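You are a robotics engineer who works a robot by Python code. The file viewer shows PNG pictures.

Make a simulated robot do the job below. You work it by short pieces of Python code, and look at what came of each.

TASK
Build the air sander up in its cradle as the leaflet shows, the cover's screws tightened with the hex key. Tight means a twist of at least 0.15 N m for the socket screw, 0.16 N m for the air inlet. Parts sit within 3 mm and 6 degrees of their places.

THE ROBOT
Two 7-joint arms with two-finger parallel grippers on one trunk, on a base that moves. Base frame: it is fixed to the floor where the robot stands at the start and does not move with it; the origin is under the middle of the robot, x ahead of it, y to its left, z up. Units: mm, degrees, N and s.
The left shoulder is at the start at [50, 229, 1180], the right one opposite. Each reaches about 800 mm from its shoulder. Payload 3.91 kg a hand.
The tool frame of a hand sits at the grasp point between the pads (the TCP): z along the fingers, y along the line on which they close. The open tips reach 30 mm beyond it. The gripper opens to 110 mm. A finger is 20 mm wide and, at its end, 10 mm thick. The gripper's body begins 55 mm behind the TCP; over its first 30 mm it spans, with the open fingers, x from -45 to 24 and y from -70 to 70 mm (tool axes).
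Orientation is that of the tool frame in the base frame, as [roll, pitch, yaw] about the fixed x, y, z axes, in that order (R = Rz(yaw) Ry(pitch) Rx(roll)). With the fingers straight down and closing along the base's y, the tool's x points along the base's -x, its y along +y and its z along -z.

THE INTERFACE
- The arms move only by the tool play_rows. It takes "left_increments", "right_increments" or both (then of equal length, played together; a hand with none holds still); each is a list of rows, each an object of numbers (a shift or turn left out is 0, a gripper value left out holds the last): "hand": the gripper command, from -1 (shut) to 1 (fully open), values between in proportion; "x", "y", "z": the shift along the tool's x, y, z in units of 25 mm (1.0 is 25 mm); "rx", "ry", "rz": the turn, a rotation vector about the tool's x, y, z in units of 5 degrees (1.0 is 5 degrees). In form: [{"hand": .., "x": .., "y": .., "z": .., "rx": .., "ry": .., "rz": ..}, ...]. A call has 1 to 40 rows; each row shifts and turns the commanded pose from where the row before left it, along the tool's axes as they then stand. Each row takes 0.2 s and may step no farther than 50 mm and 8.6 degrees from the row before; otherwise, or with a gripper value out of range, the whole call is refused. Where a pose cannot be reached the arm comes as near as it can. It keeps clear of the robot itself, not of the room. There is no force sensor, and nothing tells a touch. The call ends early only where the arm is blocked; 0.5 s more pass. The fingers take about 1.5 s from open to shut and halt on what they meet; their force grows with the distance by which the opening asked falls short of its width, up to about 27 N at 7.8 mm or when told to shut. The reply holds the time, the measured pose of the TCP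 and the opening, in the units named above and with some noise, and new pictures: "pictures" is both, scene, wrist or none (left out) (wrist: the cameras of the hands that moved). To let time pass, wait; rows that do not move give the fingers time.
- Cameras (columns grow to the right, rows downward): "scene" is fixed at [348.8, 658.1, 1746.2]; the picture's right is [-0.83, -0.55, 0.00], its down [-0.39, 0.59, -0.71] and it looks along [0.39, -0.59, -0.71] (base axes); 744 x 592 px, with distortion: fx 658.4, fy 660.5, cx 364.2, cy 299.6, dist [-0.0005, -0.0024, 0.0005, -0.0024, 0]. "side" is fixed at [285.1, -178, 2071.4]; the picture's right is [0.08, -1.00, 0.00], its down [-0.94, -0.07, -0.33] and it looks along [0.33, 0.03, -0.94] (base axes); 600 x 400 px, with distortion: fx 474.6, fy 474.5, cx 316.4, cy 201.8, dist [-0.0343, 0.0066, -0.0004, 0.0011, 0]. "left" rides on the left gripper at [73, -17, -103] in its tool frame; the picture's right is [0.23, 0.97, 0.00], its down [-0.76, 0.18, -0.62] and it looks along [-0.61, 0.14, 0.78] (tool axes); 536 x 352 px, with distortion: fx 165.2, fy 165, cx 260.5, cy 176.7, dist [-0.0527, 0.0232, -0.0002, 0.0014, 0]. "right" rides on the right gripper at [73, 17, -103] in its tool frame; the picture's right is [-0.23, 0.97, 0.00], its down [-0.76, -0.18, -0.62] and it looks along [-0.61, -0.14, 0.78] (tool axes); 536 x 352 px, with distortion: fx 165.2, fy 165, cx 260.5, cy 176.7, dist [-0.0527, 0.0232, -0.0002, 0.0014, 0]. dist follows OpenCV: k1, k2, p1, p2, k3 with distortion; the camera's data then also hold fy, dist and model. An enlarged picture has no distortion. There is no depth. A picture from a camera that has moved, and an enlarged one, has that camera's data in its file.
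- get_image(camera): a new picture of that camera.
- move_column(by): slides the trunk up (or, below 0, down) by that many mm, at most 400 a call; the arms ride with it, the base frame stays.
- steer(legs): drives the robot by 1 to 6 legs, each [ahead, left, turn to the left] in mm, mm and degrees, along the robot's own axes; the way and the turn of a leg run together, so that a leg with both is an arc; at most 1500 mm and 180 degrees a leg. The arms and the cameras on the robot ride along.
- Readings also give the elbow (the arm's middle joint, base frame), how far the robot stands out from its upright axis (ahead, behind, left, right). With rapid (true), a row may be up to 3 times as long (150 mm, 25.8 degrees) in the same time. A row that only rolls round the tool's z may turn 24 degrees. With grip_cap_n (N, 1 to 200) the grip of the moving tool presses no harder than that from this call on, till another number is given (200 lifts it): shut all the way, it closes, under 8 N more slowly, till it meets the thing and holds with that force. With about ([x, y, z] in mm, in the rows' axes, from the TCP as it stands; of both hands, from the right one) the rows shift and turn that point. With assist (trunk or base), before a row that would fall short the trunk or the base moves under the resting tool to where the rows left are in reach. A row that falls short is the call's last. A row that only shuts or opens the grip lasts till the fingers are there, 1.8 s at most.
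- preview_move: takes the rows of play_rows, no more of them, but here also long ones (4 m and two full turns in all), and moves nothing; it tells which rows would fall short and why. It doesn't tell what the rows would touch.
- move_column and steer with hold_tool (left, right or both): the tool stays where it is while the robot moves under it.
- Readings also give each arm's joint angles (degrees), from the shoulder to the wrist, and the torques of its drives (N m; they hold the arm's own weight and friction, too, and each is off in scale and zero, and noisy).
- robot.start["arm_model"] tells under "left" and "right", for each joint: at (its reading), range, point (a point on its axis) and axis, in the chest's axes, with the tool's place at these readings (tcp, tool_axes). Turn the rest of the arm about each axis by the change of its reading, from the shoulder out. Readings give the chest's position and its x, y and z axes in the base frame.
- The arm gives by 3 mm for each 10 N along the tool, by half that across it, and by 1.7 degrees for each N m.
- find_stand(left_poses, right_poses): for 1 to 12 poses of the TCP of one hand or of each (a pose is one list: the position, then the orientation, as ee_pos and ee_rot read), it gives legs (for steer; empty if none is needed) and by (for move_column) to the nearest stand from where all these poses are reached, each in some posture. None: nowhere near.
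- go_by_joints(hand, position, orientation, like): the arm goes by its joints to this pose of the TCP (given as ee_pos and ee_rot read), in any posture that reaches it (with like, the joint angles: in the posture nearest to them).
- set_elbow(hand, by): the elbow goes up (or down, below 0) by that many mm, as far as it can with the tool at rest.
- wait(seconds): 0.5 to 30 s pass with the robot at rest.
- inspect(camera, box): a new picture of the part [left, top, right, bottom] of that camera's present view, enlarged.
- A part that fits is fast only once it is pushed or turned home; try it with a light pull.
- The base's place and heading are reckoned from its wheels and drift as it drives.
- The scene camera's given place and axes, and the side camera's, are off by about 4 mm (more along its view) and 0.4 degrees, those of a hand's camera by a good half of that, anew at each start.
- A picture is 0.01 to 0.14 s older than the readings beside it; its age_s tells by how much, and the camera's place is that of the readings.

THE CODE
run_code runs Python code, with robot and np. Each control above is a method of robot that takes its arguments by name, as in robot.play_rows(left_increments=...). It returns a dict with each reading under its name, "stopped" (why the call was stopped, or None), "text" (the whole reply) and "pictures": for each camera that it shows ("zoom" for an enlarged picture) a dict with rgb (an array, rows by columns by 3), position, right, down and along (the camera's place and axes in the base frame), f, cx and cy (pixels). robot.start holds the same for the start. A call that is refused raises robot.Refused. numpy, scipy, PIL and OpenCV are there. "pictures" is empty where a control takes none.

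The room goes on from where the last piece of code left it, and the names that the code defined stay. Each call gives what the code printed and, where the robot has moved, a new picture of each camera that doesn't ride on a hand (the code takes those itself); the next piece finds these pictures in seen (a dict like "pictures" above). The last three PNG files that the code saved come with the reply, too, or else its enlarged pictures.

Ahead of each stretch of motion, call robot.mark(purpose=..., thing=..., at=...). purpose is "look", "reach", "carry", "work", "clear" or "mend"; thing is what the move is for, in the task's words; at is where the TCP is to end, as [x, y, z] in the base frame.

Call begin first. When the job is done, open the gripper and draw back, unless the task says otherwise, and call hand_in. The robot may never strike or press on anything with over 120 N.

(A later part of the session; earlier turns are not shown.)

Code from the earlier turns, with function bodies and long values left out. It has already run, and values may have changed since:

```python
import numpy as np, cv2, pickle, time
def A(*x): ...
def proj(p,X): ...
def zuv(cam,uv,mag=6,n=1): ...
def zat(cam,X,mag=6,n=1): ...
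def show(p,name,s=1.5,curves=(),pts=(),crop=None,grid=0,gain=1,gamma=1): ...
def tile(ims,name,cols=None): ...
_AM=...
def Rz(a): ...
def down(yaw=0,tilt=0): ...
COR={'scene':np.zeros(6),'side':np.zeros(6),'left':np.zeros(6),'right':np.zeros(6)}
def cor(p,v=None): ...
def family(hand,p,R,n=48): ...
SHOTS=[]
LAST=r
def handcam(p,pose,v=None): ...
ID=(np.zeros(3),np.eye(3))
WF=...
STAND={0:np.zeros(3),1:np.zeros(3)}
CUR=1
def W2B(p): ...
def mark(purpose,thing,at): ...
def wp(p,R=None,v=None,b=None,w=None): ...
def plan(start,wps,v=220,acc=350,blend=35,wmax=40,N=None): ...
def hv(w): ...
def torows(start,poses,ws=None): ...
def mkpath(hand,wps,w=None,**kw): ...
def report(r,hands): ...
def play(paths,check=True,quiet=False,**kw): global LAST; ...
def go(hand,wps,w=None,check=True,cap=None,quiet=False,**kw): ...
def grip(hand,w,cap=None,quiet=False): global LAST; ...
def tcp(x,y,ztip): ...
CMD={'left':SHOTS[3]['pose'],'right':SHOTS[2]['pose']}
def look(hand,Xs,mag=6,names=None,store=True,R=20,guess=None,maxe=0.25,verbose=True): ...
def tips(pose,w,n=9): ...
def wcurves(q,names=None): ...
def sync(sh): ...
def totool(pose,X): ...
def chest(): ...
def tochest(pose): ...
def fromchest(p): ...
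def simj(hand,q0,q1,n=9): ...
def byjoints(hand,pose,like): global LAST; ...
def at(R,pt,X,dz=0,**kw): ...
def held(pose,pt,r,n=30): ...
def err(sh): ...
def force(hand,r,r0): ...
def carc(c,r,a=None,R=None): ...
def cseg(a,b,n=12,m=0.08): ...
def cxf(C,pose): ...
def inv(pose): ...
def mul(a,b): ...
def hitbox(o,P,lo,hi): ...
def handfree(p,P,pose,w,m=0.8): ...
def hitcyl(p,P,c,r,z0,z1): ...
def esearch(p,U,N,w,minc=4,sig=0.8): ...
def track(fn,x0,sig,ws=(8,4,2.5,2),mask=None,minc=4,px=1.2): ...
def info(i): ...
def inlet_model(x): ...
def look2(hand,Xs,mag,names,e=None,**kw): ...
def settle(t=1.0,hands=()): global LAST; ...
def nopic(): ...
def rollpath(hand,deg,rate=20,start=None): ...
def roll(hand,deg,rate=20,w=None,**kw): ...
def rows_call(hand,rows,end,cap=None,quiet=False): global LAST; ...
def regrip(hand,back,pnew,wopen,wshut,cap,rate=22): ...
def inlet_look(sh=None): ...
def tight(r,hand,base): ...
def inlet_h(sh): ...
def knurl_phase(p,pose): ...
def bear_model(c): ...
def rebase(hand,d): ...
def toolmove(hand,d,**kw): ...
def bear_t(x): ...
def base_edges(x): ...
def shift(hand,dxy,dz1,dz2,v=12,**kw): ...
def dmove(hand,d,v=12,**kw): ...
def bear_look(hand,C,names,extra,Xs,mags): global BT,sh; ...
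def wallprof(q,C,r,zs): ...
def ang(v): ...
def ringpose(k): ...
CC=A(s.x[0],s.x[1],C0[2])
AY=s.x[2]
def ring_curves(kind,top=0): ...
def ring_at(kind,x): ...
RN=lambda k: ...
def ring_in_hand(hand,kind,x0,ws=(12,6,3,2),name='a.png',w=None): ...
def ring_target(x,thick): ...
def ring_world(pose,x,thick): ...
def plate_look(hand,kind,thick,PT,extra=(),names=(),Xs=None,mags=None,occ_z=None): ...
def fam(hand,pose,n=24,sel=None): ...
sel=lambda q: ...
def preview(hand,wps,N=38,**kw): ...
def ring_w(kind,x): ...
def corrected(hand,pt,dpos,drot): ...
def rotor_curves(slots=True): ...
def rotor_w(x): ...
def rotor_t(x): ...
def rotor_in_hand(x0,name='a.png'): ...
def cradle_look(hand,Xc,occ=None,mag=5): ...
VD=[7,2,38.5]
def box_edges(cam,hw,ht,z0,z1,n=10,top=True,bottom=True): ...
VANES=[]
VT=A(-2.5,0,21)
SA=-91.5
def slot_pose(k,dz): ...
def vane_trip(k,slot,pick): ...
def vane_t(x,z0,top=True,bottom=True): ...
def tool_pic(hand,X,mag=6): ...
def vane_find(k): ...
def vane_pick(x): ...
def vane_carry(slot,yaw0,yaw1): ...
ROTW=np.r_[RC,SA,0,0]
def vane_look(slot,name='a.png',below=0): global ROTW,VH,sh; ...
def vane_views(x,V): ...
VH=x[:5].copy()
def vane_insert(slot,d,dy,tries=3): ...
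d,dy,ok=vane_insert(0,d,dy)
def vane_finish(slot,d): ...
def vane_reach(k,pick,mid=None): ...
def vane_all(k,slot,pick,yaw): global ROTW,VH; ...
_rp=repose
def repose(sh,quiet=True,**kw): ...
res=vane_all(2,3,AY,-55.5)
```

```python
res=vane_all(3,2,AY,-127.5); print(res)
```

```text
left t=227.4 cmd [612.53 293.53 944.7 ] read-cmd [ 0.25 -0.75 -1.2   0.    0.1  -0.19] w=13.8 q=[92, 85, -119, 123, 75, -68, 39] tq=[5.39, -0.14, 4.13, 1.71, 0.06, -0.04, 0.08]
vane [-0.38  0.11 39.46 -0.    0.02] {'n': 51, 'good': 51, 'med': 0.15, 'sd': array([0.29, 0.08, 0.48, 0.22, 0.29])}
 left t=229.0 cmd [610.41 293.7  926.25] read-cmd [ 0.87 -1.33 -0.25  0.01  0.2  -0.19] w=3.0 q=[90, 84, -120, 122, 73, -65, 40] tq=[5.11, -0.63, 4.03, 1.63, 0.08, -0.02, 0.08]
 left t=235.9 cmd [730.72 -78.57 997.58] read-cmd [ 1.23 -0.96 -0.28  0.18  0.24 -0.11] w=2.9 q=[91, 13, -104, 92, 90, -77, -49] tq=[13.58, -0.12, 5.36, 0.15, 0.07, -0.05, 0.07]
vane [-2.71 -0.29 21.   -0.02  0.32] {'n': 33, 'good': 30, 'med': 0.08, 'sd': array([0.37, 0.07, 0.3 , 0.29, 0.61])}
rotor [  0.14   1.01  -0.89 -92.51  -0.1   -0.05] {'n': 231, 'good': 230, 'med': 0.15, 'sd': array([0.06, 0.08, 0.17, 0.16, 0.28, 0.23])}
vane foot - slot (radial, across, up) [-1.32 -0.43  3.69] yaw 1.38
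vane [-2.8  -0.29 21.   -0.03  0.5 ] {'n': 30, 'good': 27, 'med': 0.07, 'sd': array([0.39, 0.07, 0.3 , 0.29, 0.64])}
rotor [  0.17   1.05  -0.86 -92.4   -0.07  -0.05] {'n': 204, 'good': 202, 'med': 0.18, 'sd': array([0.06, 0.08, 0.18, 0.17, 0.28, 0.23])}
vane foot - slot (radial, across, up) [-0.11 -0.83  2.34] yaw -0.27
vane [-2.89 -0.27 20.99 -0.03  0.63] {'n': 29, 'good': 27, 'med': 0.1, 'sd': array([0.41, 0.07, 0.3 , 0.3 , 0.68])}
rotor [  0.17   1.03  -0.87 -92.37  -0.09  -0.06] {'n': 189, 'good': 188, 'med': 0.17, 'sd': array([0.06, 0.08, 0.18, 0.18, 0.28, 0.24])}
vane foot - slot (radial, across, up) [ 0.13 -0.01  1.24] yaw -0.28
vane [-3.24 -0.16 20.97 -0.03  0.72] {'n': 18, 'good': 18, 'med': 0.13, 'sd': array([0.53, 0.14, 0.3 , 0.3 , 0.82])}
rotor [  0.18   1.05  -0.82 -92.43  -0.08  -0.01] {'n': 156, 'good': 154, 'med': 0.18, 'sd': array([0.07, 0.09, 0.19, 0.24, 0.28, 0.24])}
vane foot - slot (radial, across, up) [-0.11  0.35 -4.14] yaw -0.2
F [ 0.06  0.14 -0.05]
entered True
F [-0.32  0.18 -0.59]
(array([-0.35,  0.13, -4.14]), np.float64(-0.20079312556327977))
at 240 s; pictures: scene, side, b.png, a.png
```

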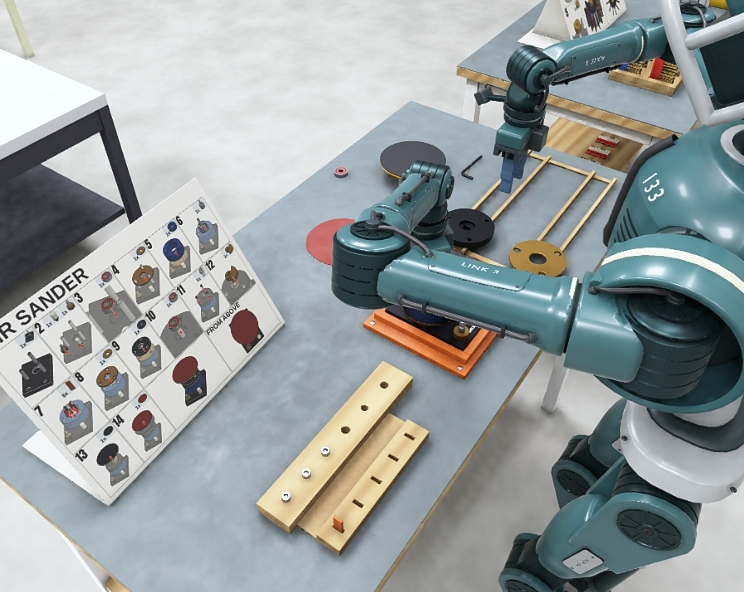

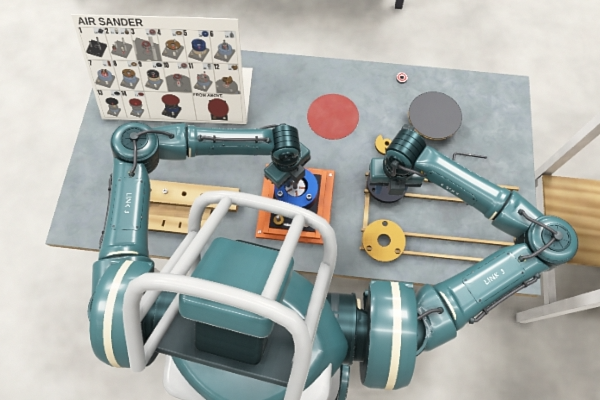

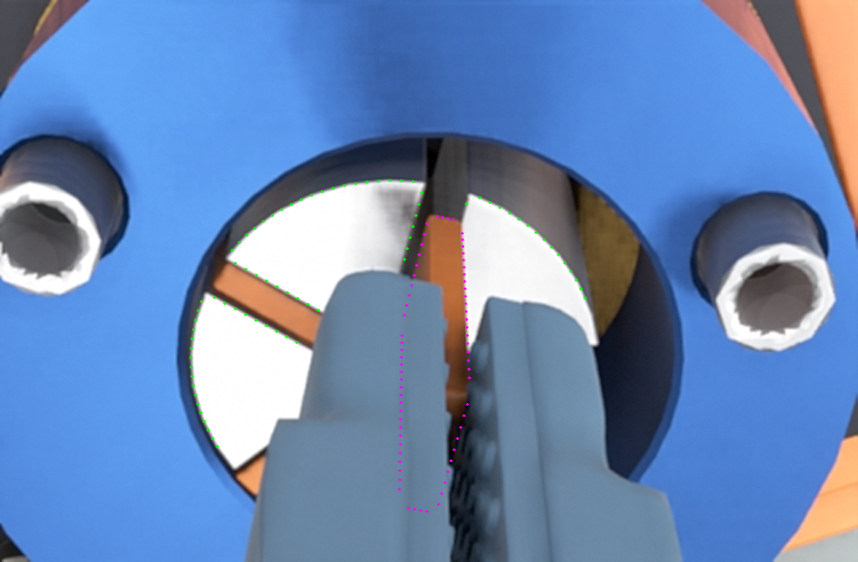

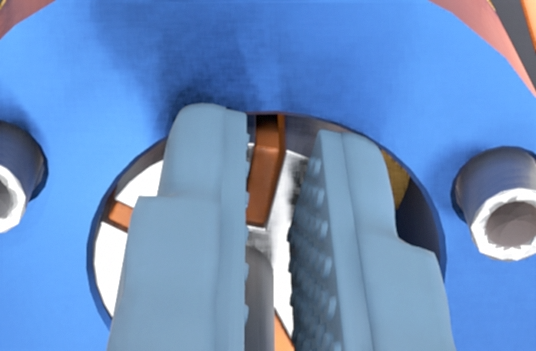

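```python
res=vane_all(4,1,AY-180,-199.5); print(res)
```

```text
left t=246.0 cmd [618.8  338.35 944.78] read-cmd [ 2.04 -0.24  0.52 -0.1   0.   -0.09] w=13.6 q=[86, 89, -110, 117, 78, -69, -152] tq=[5.35, 0.89, 4.55, 1.34, 0.02, 0.01, 0.07]
vane [-4.55 -0.09 40.16  0.09 -0.03] {'n': 53, 'good': 52, 'med': 0.14, 'sd': array([0.31, 0.08, 0.48, 0.23, 0.29])}
 left t=247.8 cmd [616.76 338.5  925.62] read-cmd [ 2.29  0.21 -1.32 -0.1   0.    0.01] w=3.1 q=[84, 88, -112, 116, 77, -65, -151] tq=[5.04, 1.07, 4.39, 1.39, 0.03, -0.01, 0.06]
 left t=254.2 cmd [ 737.3  -100.77  997.58] read-cmd [ 0.87 -1.23 -1.88  0.04  0.41 -0.11] w=3.1 q=[87, 10, -99, 87, 88, -81, -122] tq=[13.55, -0.54, 5.34, 0.62, 0.05, -0.02, 0.07]
vane [-2.3  -0.26 21.01  0.02  0.19] {'n': 34, 'good': 33, 'med': 0.26, 'sd': array([0.37, 0.07, 0.29, 0.29, 0.6 ])}
rotor [  0.03   1.26  -0.74 -91.94   0.13   0.01] {'n': 198, 'good': 198, 'med': 0.14, 'sd': array([0.09, 0.05, 0.18, 0.17, 0.23, 0.28])}
vane foot - slot (radial, across, up) [ 0.95 -1.03  2.4 ] yaw 0.7
vane [-2.28 -0.29 21.02  0.05  0.1 ] {'n': 34, 'good': 34, 'med': 0.25, 'sd': array([0.38, 0.07, 0.29, 0.29, 0.62])}
rotor [  0.02   1.27  -0.75 -91.93   0.11   0.01] {'n': 201, 'good': 201, 'med': 0.15, 'sd': array([0.09, 0.04, 0.18, 0.16, 0.23, 0.28])}
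vane foot - slot (radial, across, up) [ 0.01 -0.54  2.01] yaw 0.12
vane [-2.3  -0.27 21.    0.08  0.16] {'n': 34, 'good': 32, 'med': 0.26, 'sd': array([0.39, 0.07, 0.29, 0.29, 0.64])}
rotor [  0.03   1.26  -0.75 -91.93   0.12   0.01] {'n': 192, 'good': 192, 'med': 0.13, 'sd': array([0.09, 0.04, 0.18, 0.17, 0.23, 0.28])}
vane foot - slot (radial, across, up) [ 0.1  -0.49  0.96] yaw 0.12
vane [-2.4  -0.26 21.    0.09  0.32] {'n': 34, 'good': 32, 'med': 0.12, 'sd': array([0.36, 0.07, 0.29, 0.29, 0.59])}
rotor [  0.02   1.27  -0.78 -91.83   0.09   0.01] {'n': 174, 'good': 174, 'med': 0.16, 'sd': array([0.09, 0.05, 0.18, 0.23, 0.24, 0.28])}
vane foot - slot (radial, across, up) [0.74 0.14 0.92] yaw -0.03
vane [-2.2  -0.32 21.01  0.08  0.45] {'n': 24, 'good': 22, 'med': 0.11, 'sd': array([0.43, 0.11, 0.29, 0.3 , 0.77])}
rotor [  0.03   1.27  -0.78 -91.78   0.08   0.02] {'n': 156, 'good': 156, 'med': 0.18, 'sd': array([0.1 , 0.05, 0.19, 0.24, 0.24, 0.28])}
vane foot - slot (radial, across, up) [ 1.1   0.41 -3.3 ] yaw -0.03
F [-0.34  0.6   0.74]
entered True
F [ 1.84 -2.19 -1.48]
(array([ 1.18,  0.01, -3.3 ]), np.float64(-0.03173472587675974))
at 259 s; pictures: scene, side, b.png, a.png
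```

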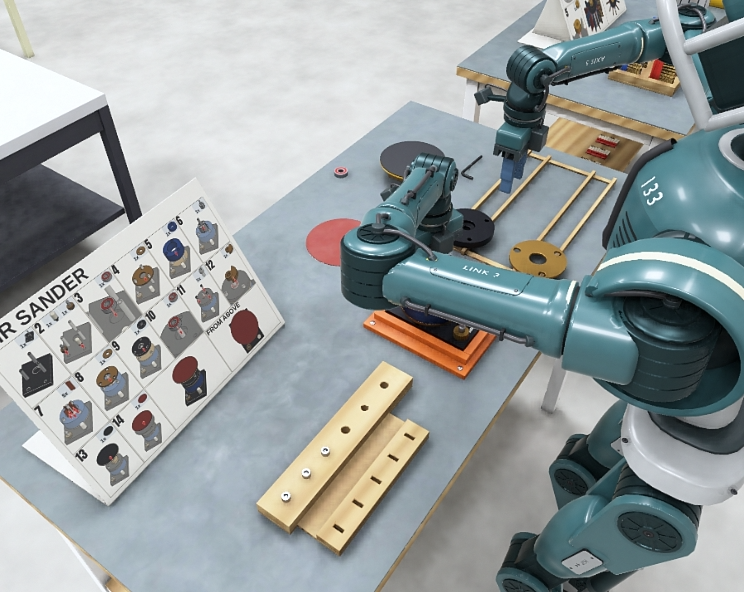

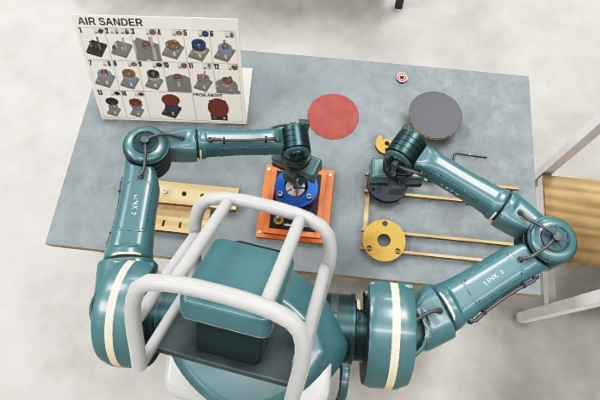

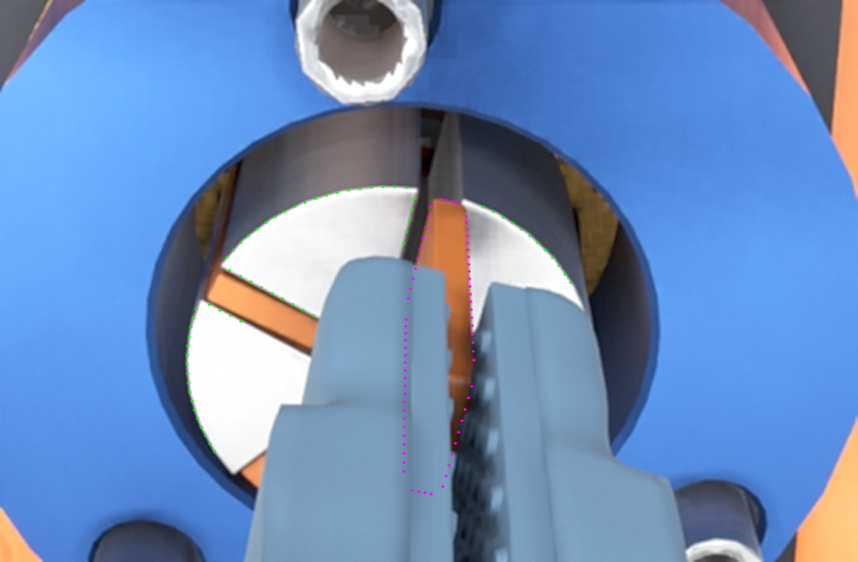

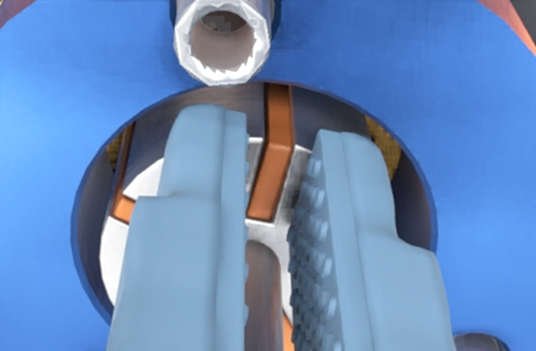

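```python
sh=look('right',[CC+A(0,0,48)],mag=6,names=[],store=False,verbose=False)
a=show(sh['q'][0],None,1.6,gamma=.8)
b=show(sh['base'],None,1.6,gamma=.8)
tile([a,b],'a.png')
p=zuv('scene',(150,370),2.6); show(p,'b.png',1.8)
p=zuv('side',(430,180),2.6); show(p,'c.png',2)
print(LAST['text'])
for k in WF: print(k,WF[k],end='; ')
print(STAND,CUR,COR)
```

```text
time: 259.1
left_ee_pos: [736.2, -102.5, 967.7]
left_ee_rot: [-180.0, 0.0, -20.5]
left_width: 9.9
left_joint angles: [84.8, 9.3, -101.4, 86.2, 85.7, -77.6, -122.6]
left_joint torques: [13.47, -0.86, 5.23, 0.36, 0.07, -0.05, 0.06]
left_elbow: [654.8, 176.1, 1223.7]
right_ee_pos: [686.9, -324.3, 1061.0]
right_ee_rot: [-179.9, 0.1, 1.8]
right_width: 41.9
right_joint angles: [90.7, 60.6, -91.9, 119.7, -90.3, 88.6, 57.1]
right_joint torques: [11.74, -1.6, 4.6, -1.24, 0.05, 0.24, -0.11]
right_elbow: [515.8, -570.7, 1258.0]
left joints allow a turn about the tool's z of: [50.0, -310.0]
trunk travel left (down, up): [-476.0, 27.0]
robot x, y, heading: [293.5, -81.1, -0.2]
stands out: [537.0, 295.0, 320.0, 551.0]
chest position: [296.8, -79.2, 1256.0]
chest axes: [[1.0, -0.003, 0.0], [0.003, 1.0, 0.0], [0.0, 0.0, 1.0]]
pF [764.2  -95.77 946.86   4.32]; pL [694.47 -56.9  946.91   4.33]; pR [ 692.39 -130.63  946.79    4.34]; pocket [719.06 -94.52 891.28  17.29]; out [ 636.13 -128.19  891.42    6.2 ]; bear1 [595.97  87.1  869.38  15.85]; bear2 [1117.5  -372.26  869.38   15.9 ]; plate1 [ 612.4  -331.44  876.3    55.93]; plate2 [889.97 -22.58 864.26  55.95]; cover [ 772.14 -336.01  885.99   56.01]; cyl [ 603.89 -620.97  911.08   55.95]; disc [ 975.61 -176.28  860.26   75.42]; rotor [694.7  101.24 922.38  24.77]; airin [638.15 -56.25 891.44   7.32]; cwh [ 894.87 -332.9   870.44    6.6 ]; scr0 [699.03 256.24 891.28   3.62]; scr1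 [700.36 301.19 891.29   3.63]; scr2 [701.58 346.19 891.27   3.57]; plate1i [ 612.44 -331.33  876.26   17.49]; plate1h0 [ 657.41 -332.59  876.28    7.63]; plate1h1 [ 587.71 -293.84  876.33    7.59]; plate1h2 [ 585.68 -367.43  876.29    7.62]; plate2i [889.92 -22.56 864.24  17.43]; plate2h0 [887.03 -67.45 864.24   7.6 ]; plate2h1 [928.38   0.81 864.27   7.6 ]; plate2h2 [854.84   5.53 864.25   7.6 ]; coveri [ 771.92 -335.9   885.99   17.15]; coverh0 [ 817.41 -337.4   886.04    4.9 ]; coverh1 [ 747.36 -298.39  885.95    5.22]; coverh2 [ 745.27 -372.03  885.96    5.21]; cyli [ 607.85 -621.12  911.1    30.65]; cylh0 [ 648.93 -622.42  911.13    7.86]; cylh1 [ 579.13 -583.48  911.08    7.83]; cylh2 [ 577.03 -657.06  911.05    7.84]; bear1b [595.97  87.1  869.38   6.5 ]; {0: array([0., 0., 0.]), 1: array([2.89, 2.83, 0.29])} 1 {'scene': array([-2.04,  3.38,  2.43, -0.25, -0.48,  0.14]), 'side': array([-0.28,  4.4 ,  0.87,  0.04,  0.12, -0.02]), 'left': array([ 2.02, -3.  , -1.96, -0.05,  0.1 ,  0.22]), 'right': array([ 2.08,  2.36, -3.12, -0.09,  0.07, -0.08])}
at 259 s; pictures: a.png, b.png, c.png
```

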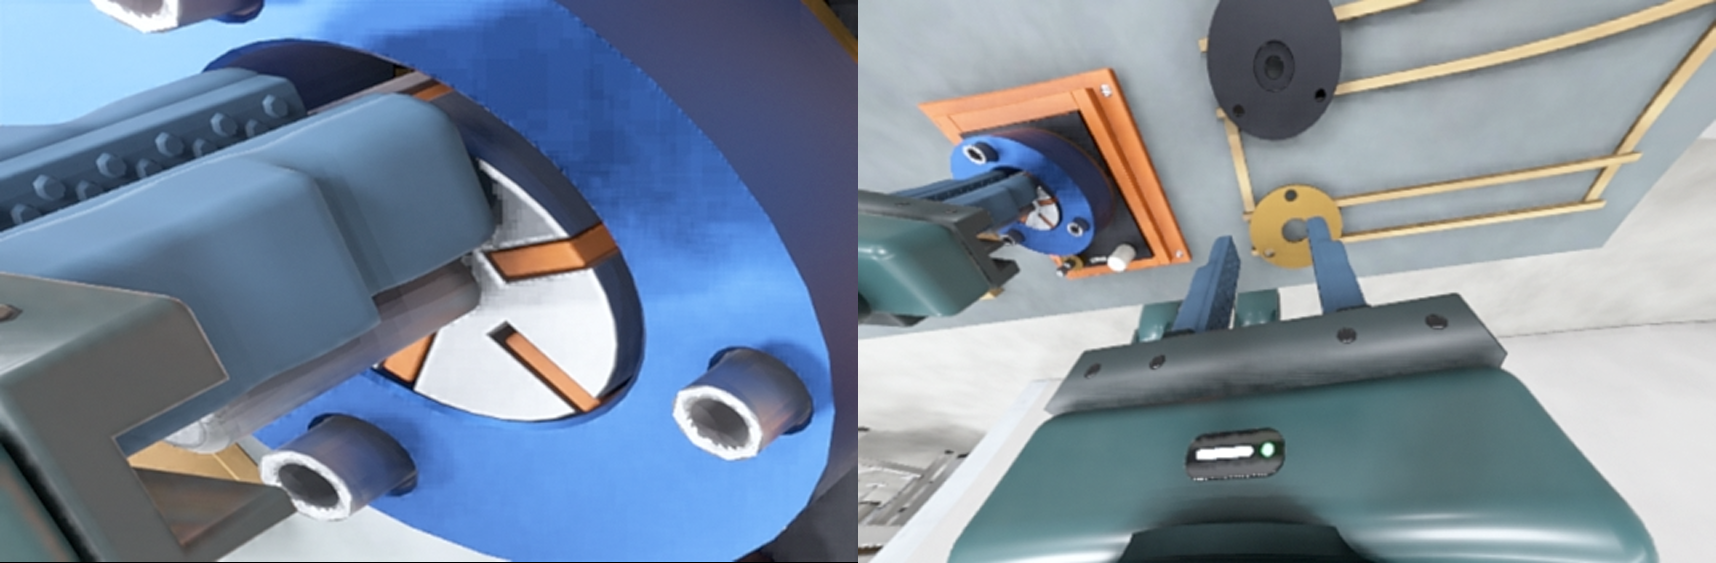

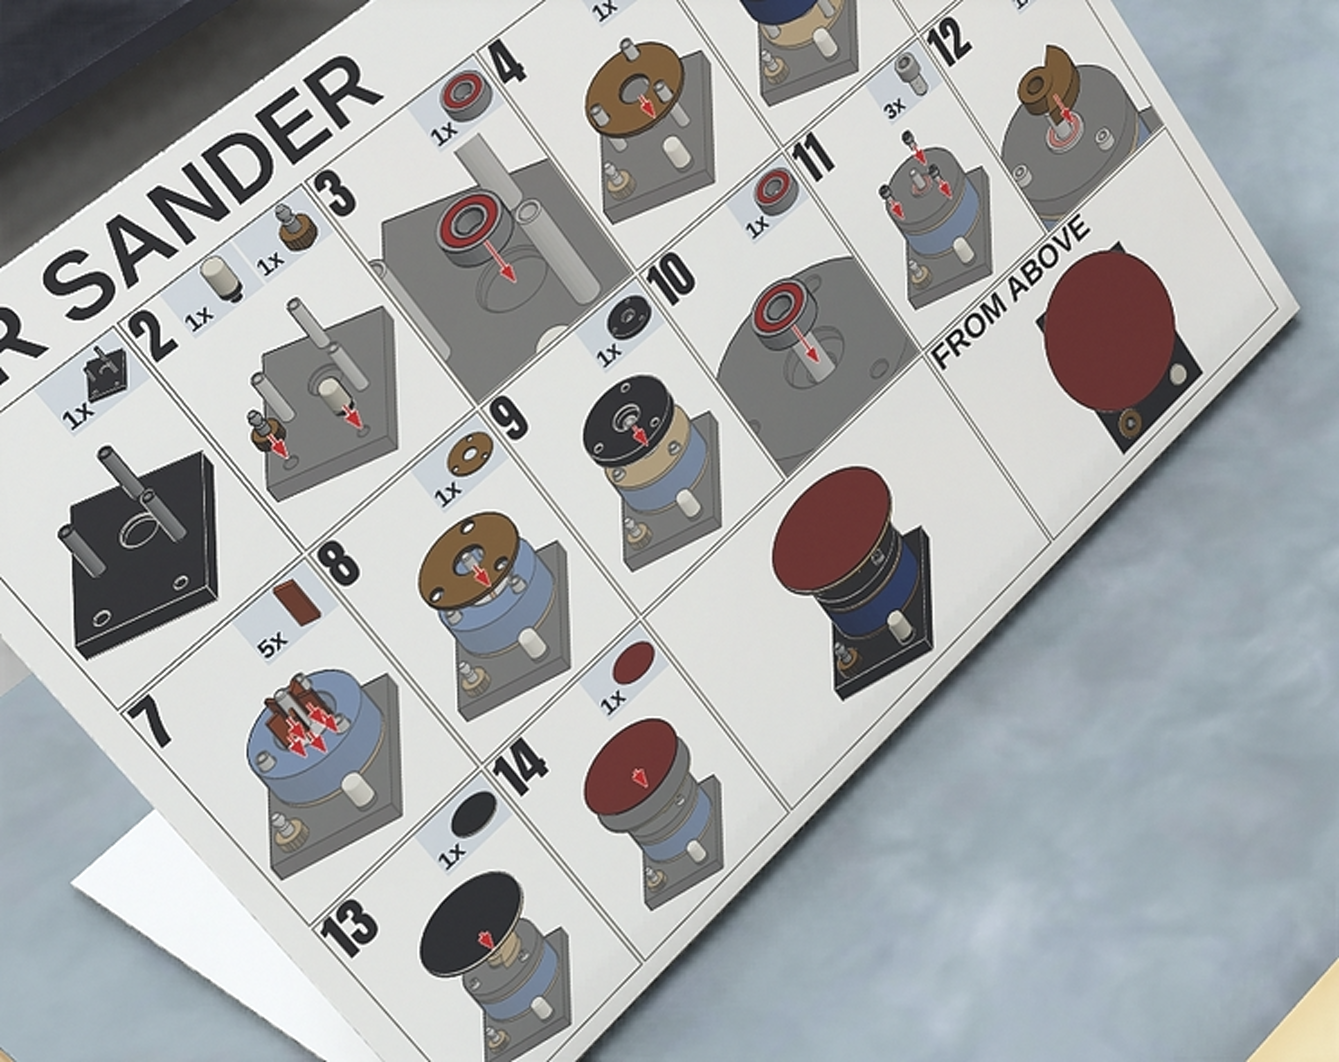

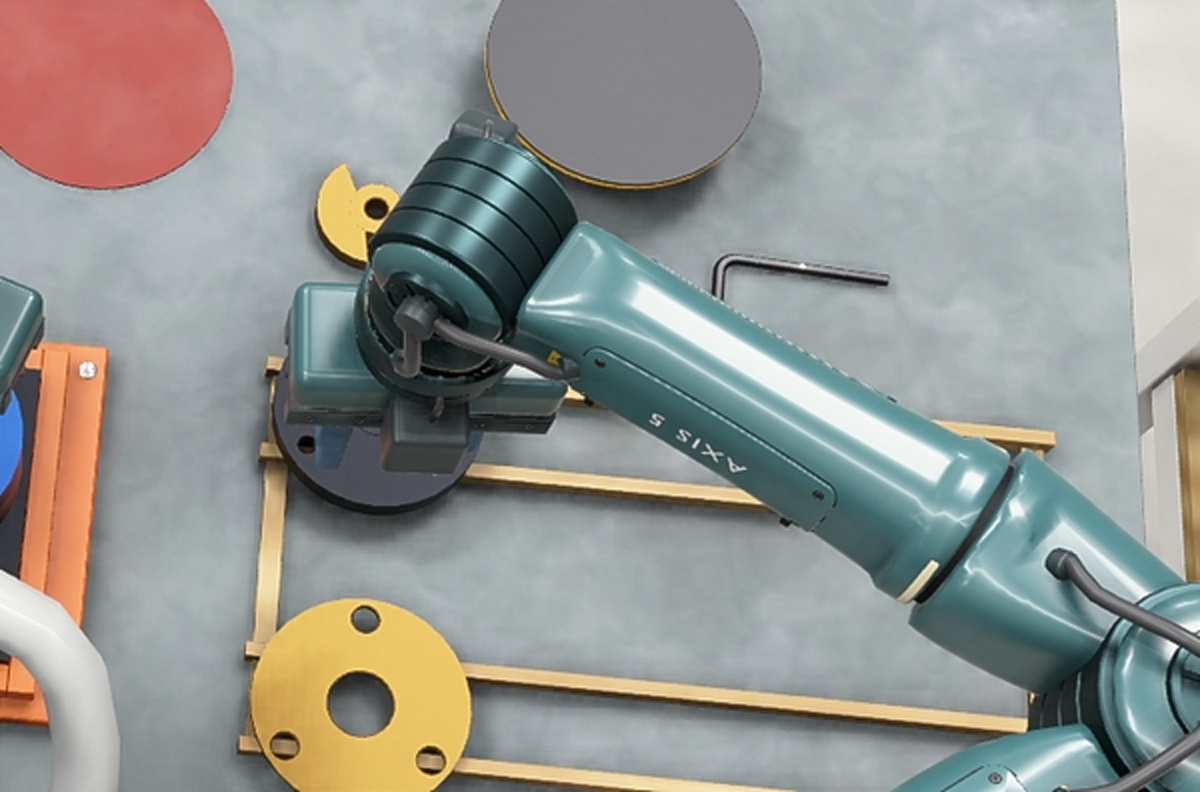

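```python
def ortho(p,c,half,z,s=4):
    n=int(2*half*s); u=(np.arange(n)-n/2+.5)/s
    X=c[0]-u[:,None]+0*u[None,:]; Y=c[1]-u[None,:]+0*u[:,None]
    U=proj(p,np.stack([X.ravel(),Y.ravel(),np.full(n*n,z)],1)).reshape(n,n,2).astype(np.float32)
    im=cv2.remap(p['rgb'],U[...,0],U[...,1],cv2.INTER_CUBIC).copy()
    st=20 if half>45 else 5
    for x in np.arange(np.ceil((c[0]-half)/st)*st,c[0]+half,st):
        v=int((c[0]-x)*s+n/2); cv2.line(im,(0,v),(10,v),(255,0,255),1); cv2.putText(im,str(int(x)),(12,v+4),0,0.4,(255,0,255),1)
    for y in np.arange(np.ceil((c[1]-half)/st)*st,c[1]+half,st):
        v=int((c[1]-y)*s+n/2); cv2.line(im,(v,0),(v,10),(255,0,255),1); cv2.putText(im,str(int(y)),(v-14,22),0,0.4,(255,0,255),1)
    return im
def omark(im,c,P,s=4,col=(0,255,0)):
    n=im.shape[0]
    for x in np.atleast_2d(P): cv2.circle(im,(int(((c[1]-x[1])*s+n/2-.5)*16),int(((c[0]-x[0])*s+n/2-.5)*16)),14,col,-1,cv2.LINE_AA,4)
    return im
c=WF['plate1'][:3]
ps=cor(zat('side',c,5)); pc=cor(zat('scene',c,5))
sh=look('right',[c,WF['cover'][:3]],mag=[2.5,1.7],names=['plate1','plate1h0','coverh1','coverh2','coveri'],store=False)
tile([ortho(ps,c,100,871.3,3),ortho(pc,c,100,871.3,3),ortho(sh['q'][0],c,100,871.3,3)],'a.png')
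c=WF['cover'][:3]
ps=cor(zat('side',c,5)); pc=cor(zat('scene',c,5))
tile([ortho(ps,c,100,871.3,3),ortho(pc,c,100,871.3,3),ortho(sh['q'][1],c,100,871.3,3)],'b.png')
show(cor(zat('scene',WF['plate1'][:3],6)),'c.png',1.3)
print(_AM['left']['rg'].T,_AM['right']['rg'].T)
```

```text
look right {'plate1': [-0.1, -0.0], 'coverh1': [0.1, 0.2], 'coverh2': [0.0, -0.1], 'coveri': [0.1, 0.1]} 
  seen-read [-0.48  0.83 -0.69  0.04  0.   -0.02] seen-cmd [-0.58  0.37 -0.16  0.15  0.07  0.08]
[[ -66.  -23. -147.    2. -164. -115. -172.]
 [ 170.  147.  147.  144.  164.  115.  172.]] [[ -66.  -23. -147.    2. -164. -115. -172.]
 [ 170.  147.  147.  144.  164.  115.  172.]]
at 259 s; pictures: a.png, b.png, c.png
```

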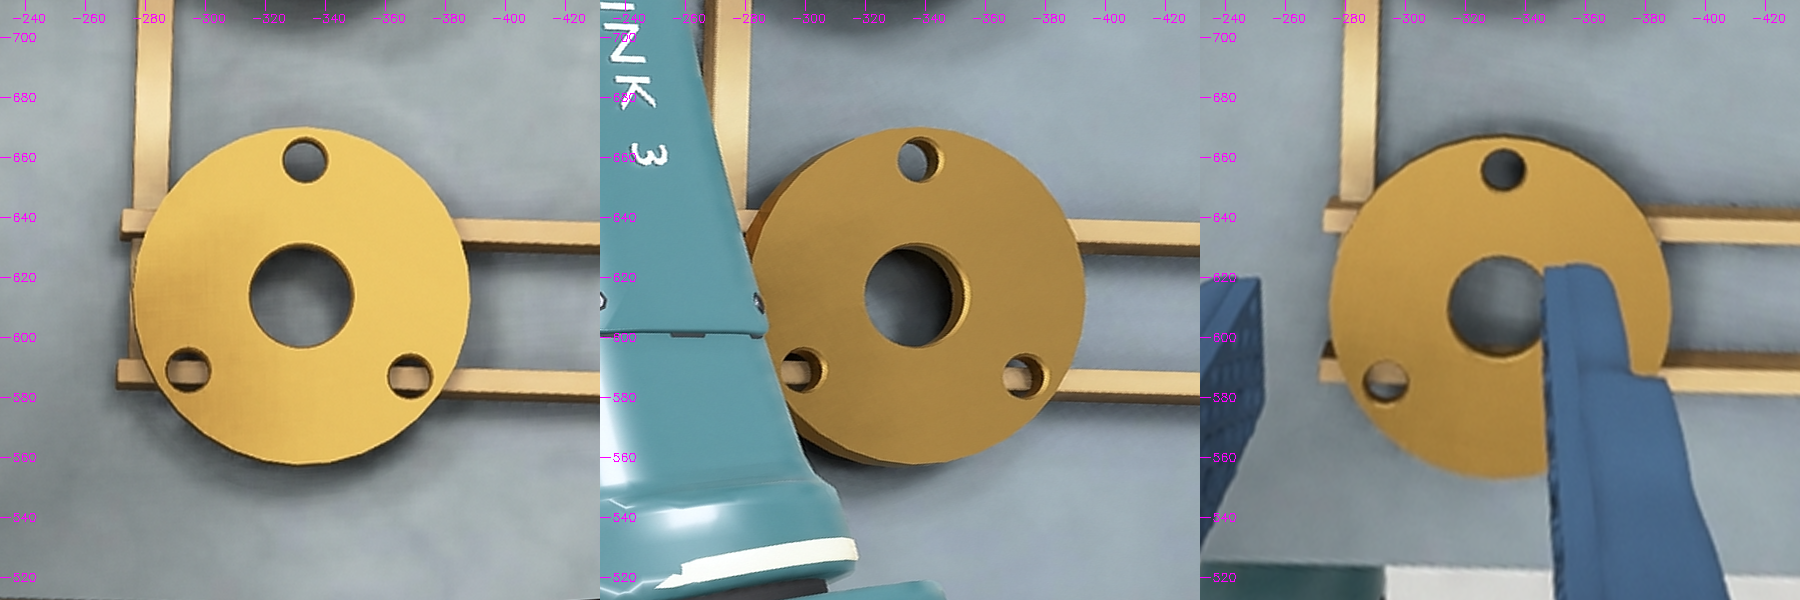

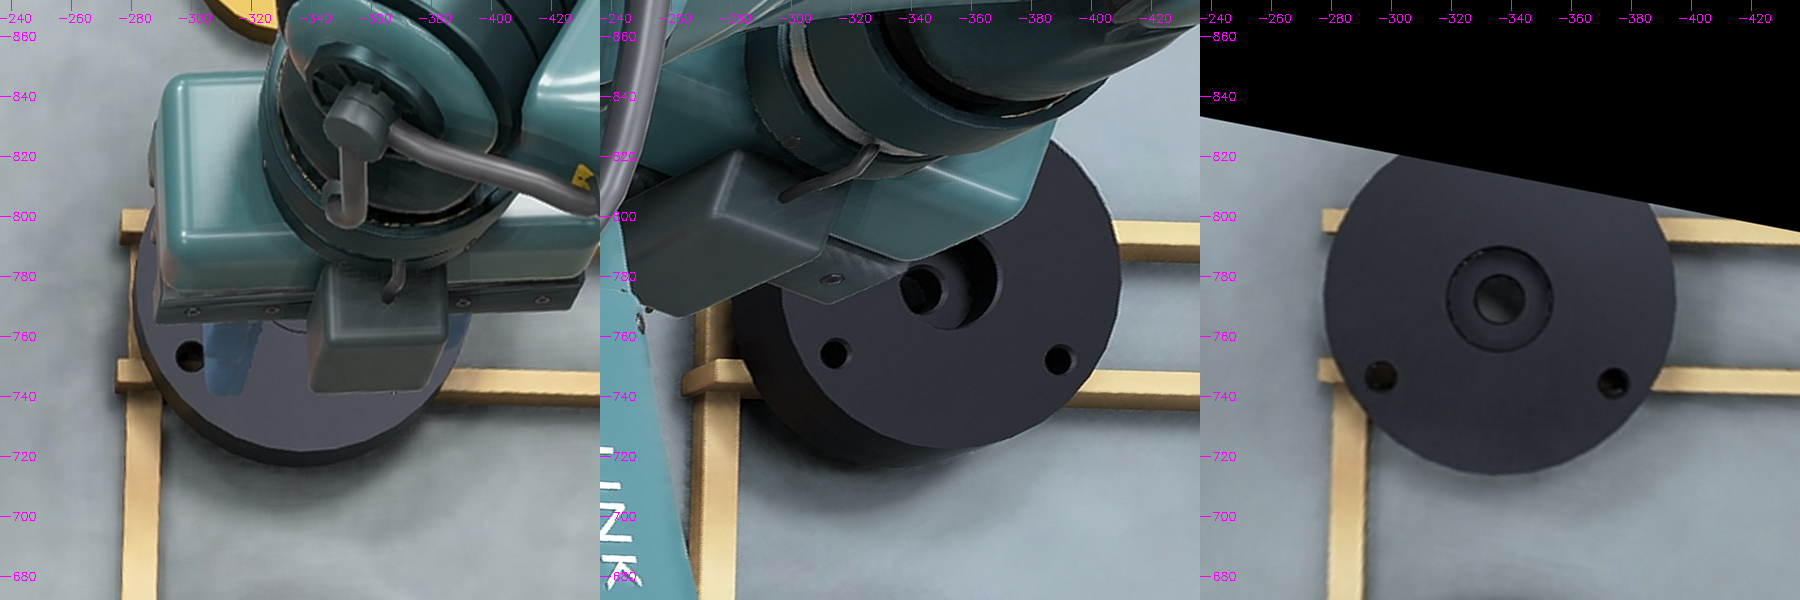

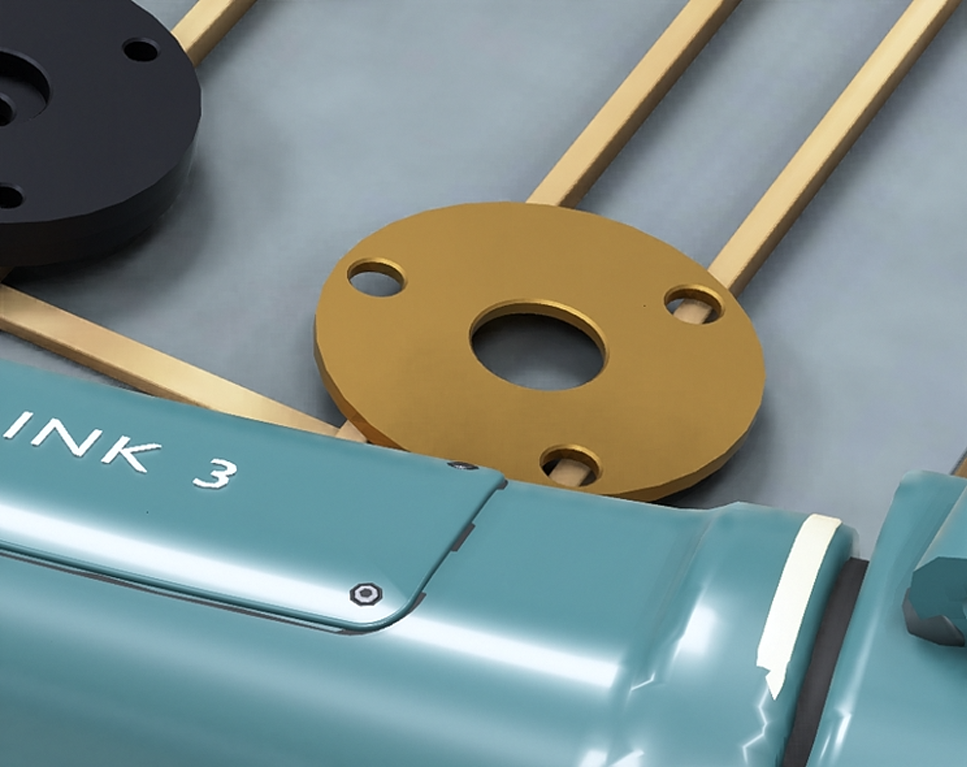

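```python
VC=A(-10,0,27)
def vpose(hand,c,th,r=56,w=40,gap=0,lean=3,dz=0):
    """hand beside a round part: the fingers' side edges touch its rim at height c[2]"""
    a=(90 if hand=='left' else 270)+th; u=Rz(a)@A(1,0,0); R=down(a-180,lean)
    return np.array(c[:3],float)+u*(np.sqrt(r*r-w*w/4)+gap)+A(0,0,dz)-R@VC,R
def prev2(paths,off=A(0,0,0)):
    """paths: hand -> list of poses (equal length); off: as if the robot stood shifted by off"""
    args={h+'_increments':torows(CMD[h],[(p-off,R) for p,R in P]) for h,P in paths.items()}
    return robot.preview_move(**args)['text']
P1=WF['plate1'][:3]-A(0,0,5); CV=WF['cover'][:3]-A(0,0,8); CT=A(CC[0],CC[1],945)
H2=('left','right')
def seq(c,th):
    out={}
    for h in H2:
        up=(A(CMD[h][0][0],CMD[h][0][1],1070),CMD[h][1])
        mid=(up[0],down(-130)) if h=='left' else up
        out[h]=[up,mid,vpose(h,c,th,gap=30,dz=130),vpose(h,c,th,gap=8),vpose(h,c,th,gap=-4),vpose(h,c,th,gap=-4,dz=130),vpose(h,CT,th,gap=-4,dz=60),vpose(h,CT,th,gap=-4)]
    return out
for off in [A(0,0,0),A(20,-80,0),A(40,-120,0),A(60,-160,0)]:
    for nm,c in (('plate',P1),('cover',CV)):
        t=prev2(seq(c,28),off); print(off,nm,t[:420].replace('\n',' | '))
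```

```text
[0. 0. 0.] plate every row is in reach
[0. 0. 0.] cover left hand would fall short: row 4, 5, 6 (row 4: joint 2 at its end (1 is at the shoulder); short by 21.0 mm and 0.0 degrees; another posture of the arm reaches the last pose; with assist the robot looks for a place from which the rows are in reach)
[ 20. -80.   0.] plate every row is in reach
[ 20. -80.   0.] cover every row is in reach
[  40. -120.    0.] plate every row is in reach
[  40. -120.    0.] cover every row is in reach
[  60. -160.    0.] plate every row is in reach
[  60. -160.    0.] cover every row is in reach
at 259 s; pictures: scene, side
```

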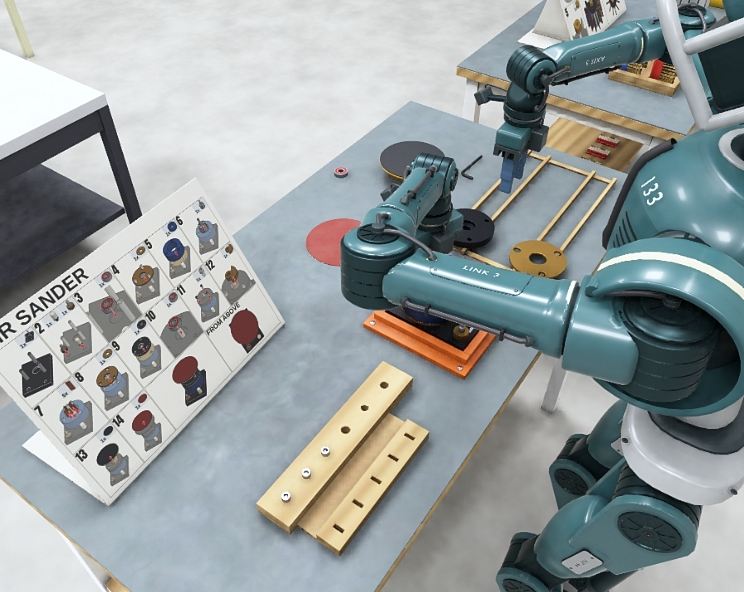

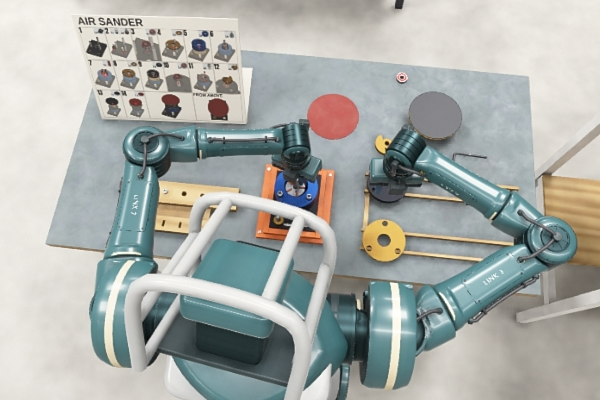

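```python
off=A(30,-120,0)
for g in (-6,-10,-14,-20,-30):
    S=seq(P1,28)
    for h in H2: S[h]=S[h][:4]+[vpose(h,P1,28,gap=g)]
    print(g,prev2(S,off)[:300])
def post(hand,pose,off=A(0,0,0),q0=None,dzc=0):
    """posture near the present one that keeps the elbow as it tends to lie"""
    ch=np.array(LAST['chest position'])+off+A(0,0,dzc)
    F=family(hand,W2B(pose[0])-ch,Rz(-STAND[CUR][2])@pose[1],n=72)
    q0=np.array(LAST[hand+'_joint angles']) if q0 is None else q0
    if not F: return None
    return min(F,key=lambda f:np.sum(((f[1]-q0)*A(1,.3,1,.3,1,.5,.15))**2))[1].round().astype(int).tolist()
for off in [A(20,-80,0),A(30,-120,0),A(60,-160,0)]:
    print(off)
    for nm,c in (('plate',P1),('cover',CV),('cradle',CT),('above',CT+A(0,0,60))):
        print('  ',nm,[post(h,vpose(h,c,28),off,q0=np.array([90,30,-105,100,90,-75,0]) if h=='left' else np.array([90,50,-92,110,-90,88,130])) for h in H2])
    print('   screws',[post('left',(A(700,y,915),down(-90)),off,q0=np.array([90,60,-110,100,80,-75,0])) for y in (256,346)])
    print('   key/cw',[post('right',(A(x,y,890),down(-178)),off,dzc=-60) for x,y in ((883,-570),(895,-333))],'bear',[post('right',(A(1118,-372,863)-down(0,t)[:,2]*26,down(0,t)),off,dzc=-150) for t in (30,45,55)])
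```

```text
-6 every row is in reach
-10 every row is in reach
-14 every row is in reach
-20 every row is in reach
-30 every row is in reach
[ 20. -80.   0.]
   plate [[85, -12, -118, 98, 78, -62, 53], [74, 61, -108, 124, -113, 67, 130]]
   cover [[80, -10, -110, 68, 87, -67, 18], [79, 45, -103, 89, -95, 68, 107]]
   cradle [[90, 39, -109, 119, 79, -71, 20], [85, 14, -101, 91, -93, 76, 140]]
   above [[97, 40, -105, 121, 88, -76, 19], [87, 16, -92, 94, -91, 85, 140]]
   screws [[93, 76, -122, 104, 83, -62, -61], [87, 81, -114, 91, 89, -62, -80]]
   key/cw [[81, 47, -98, 57, -87, 75, 8], [81, 26, -97, 64, -93, 77, 37]] bear [None, [84, 13, -100, 29, -101, 37, -153], [84, 19, -106, 43, -125, 28, -125]]
[  30. -120.    0.]
   plate [[86, -6, -119, 107, 74, -62, 57], [70, 55, -105, 125, -116, 70, 138]]
   cover [[84, -3, -114, 79, 87, -63, 22], [79, 41, -105, 91, -96, 67, 114]]
   cradle [[90, 47, -109, 123, 78, -71, 16], [85, 8, -101, 88, -93, 76, 143]]
   above [[92, 49, -100, 126, 86, -80, 14], [87, 9, -93, 90, -91, 85, 143]]
   screws [[93, 80, -121, 101, 85, -62, -69], [81, 83, -108, 86, 91, -63, -88]]
   key/cw [[82, 48, -99, 66, -89, 74, 16], [81, 22, -98, 65, -93, 77, 43]] bear [None, [86, 12, -106, 35, -105, 38, -141], [87, 16, -112, 47, -129, 31, -114]]
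[  60. -160.    0.]
   plate [[86, -2, -122, 117, 67, -63, 65], [73, 47, -111, 129, -119, 70, 151]]
   cover [[85, 5, -115, 93, 82, -62, 29], [76, 39, -101, 98, -102, 71, 124]]
   cradle [[90, 57, -112, 130, 75, -71, 13], [81, 2, -98, 87, -97, 79, 149]]
   above [[93, 60, -101, 133, 84, -80, 12], [87, 2, -93, 90, -92, 84, 150]]
   screws [[99, 87, -127, 100, 85, -62, -76], [114, 86, -144, 83, 96, -60, -96]]
   key/cw [[83, 51, -101, 79, -91, 73, 27], [82, 21, -99, 73, -94, 77, 52]] bear [[86, 0, -96, 19, -97, 56, -158], [88, 14, -107, 50, -118, 42, -124], [86, 18, -108, 59, -140, 40, -104]]
at 259 s; pictures: scene, side
```

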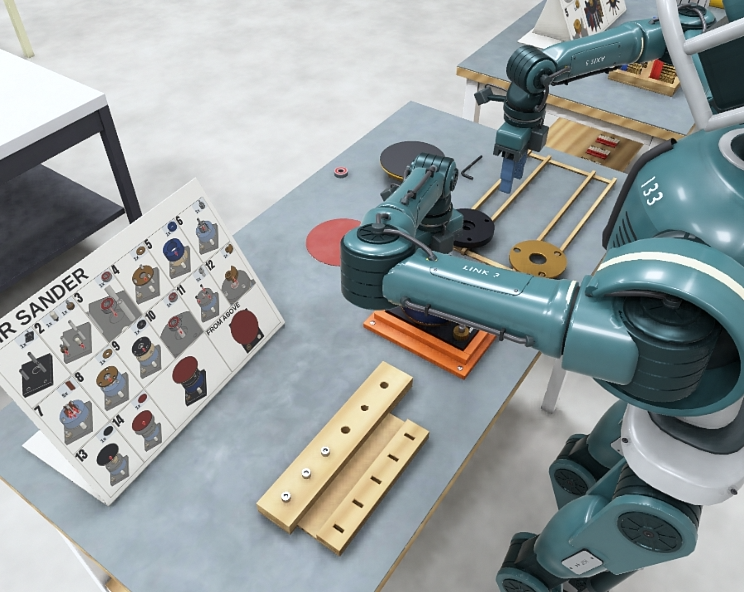

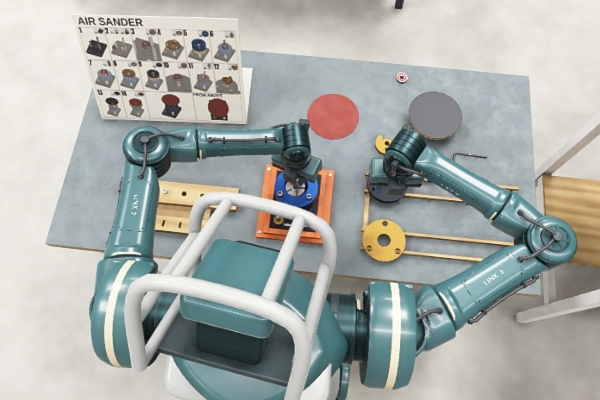

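```python
P=CMD['right']
c=P[0]+P[1]@A(0,0,-100)
ps=cor(zat('side',c,5)); pc=cor(zat('scene',c,4))
ax=lambda P:[P[0]+np.array([[0,0,z] for z in range(-250,31,10)])@P[1].T, P[0]+np.array([[x,y,-55] for x in (-45,24) for y in range(-70,71,10)])@P[1].T]
show(ps,'a.png',2,curves=ax(P),grid=25,gamma=.7); show(pc,'b.png',1.7,curves=ax(P),grid=25,gamma=.7)
shl=look('left',[c],mag=2,names=[],store=False,verbose=False); show(shl['base'],'c.png',2,gamma=.7)
```

```text
at 259 s; pictures: a.png, b.png, c.png
```

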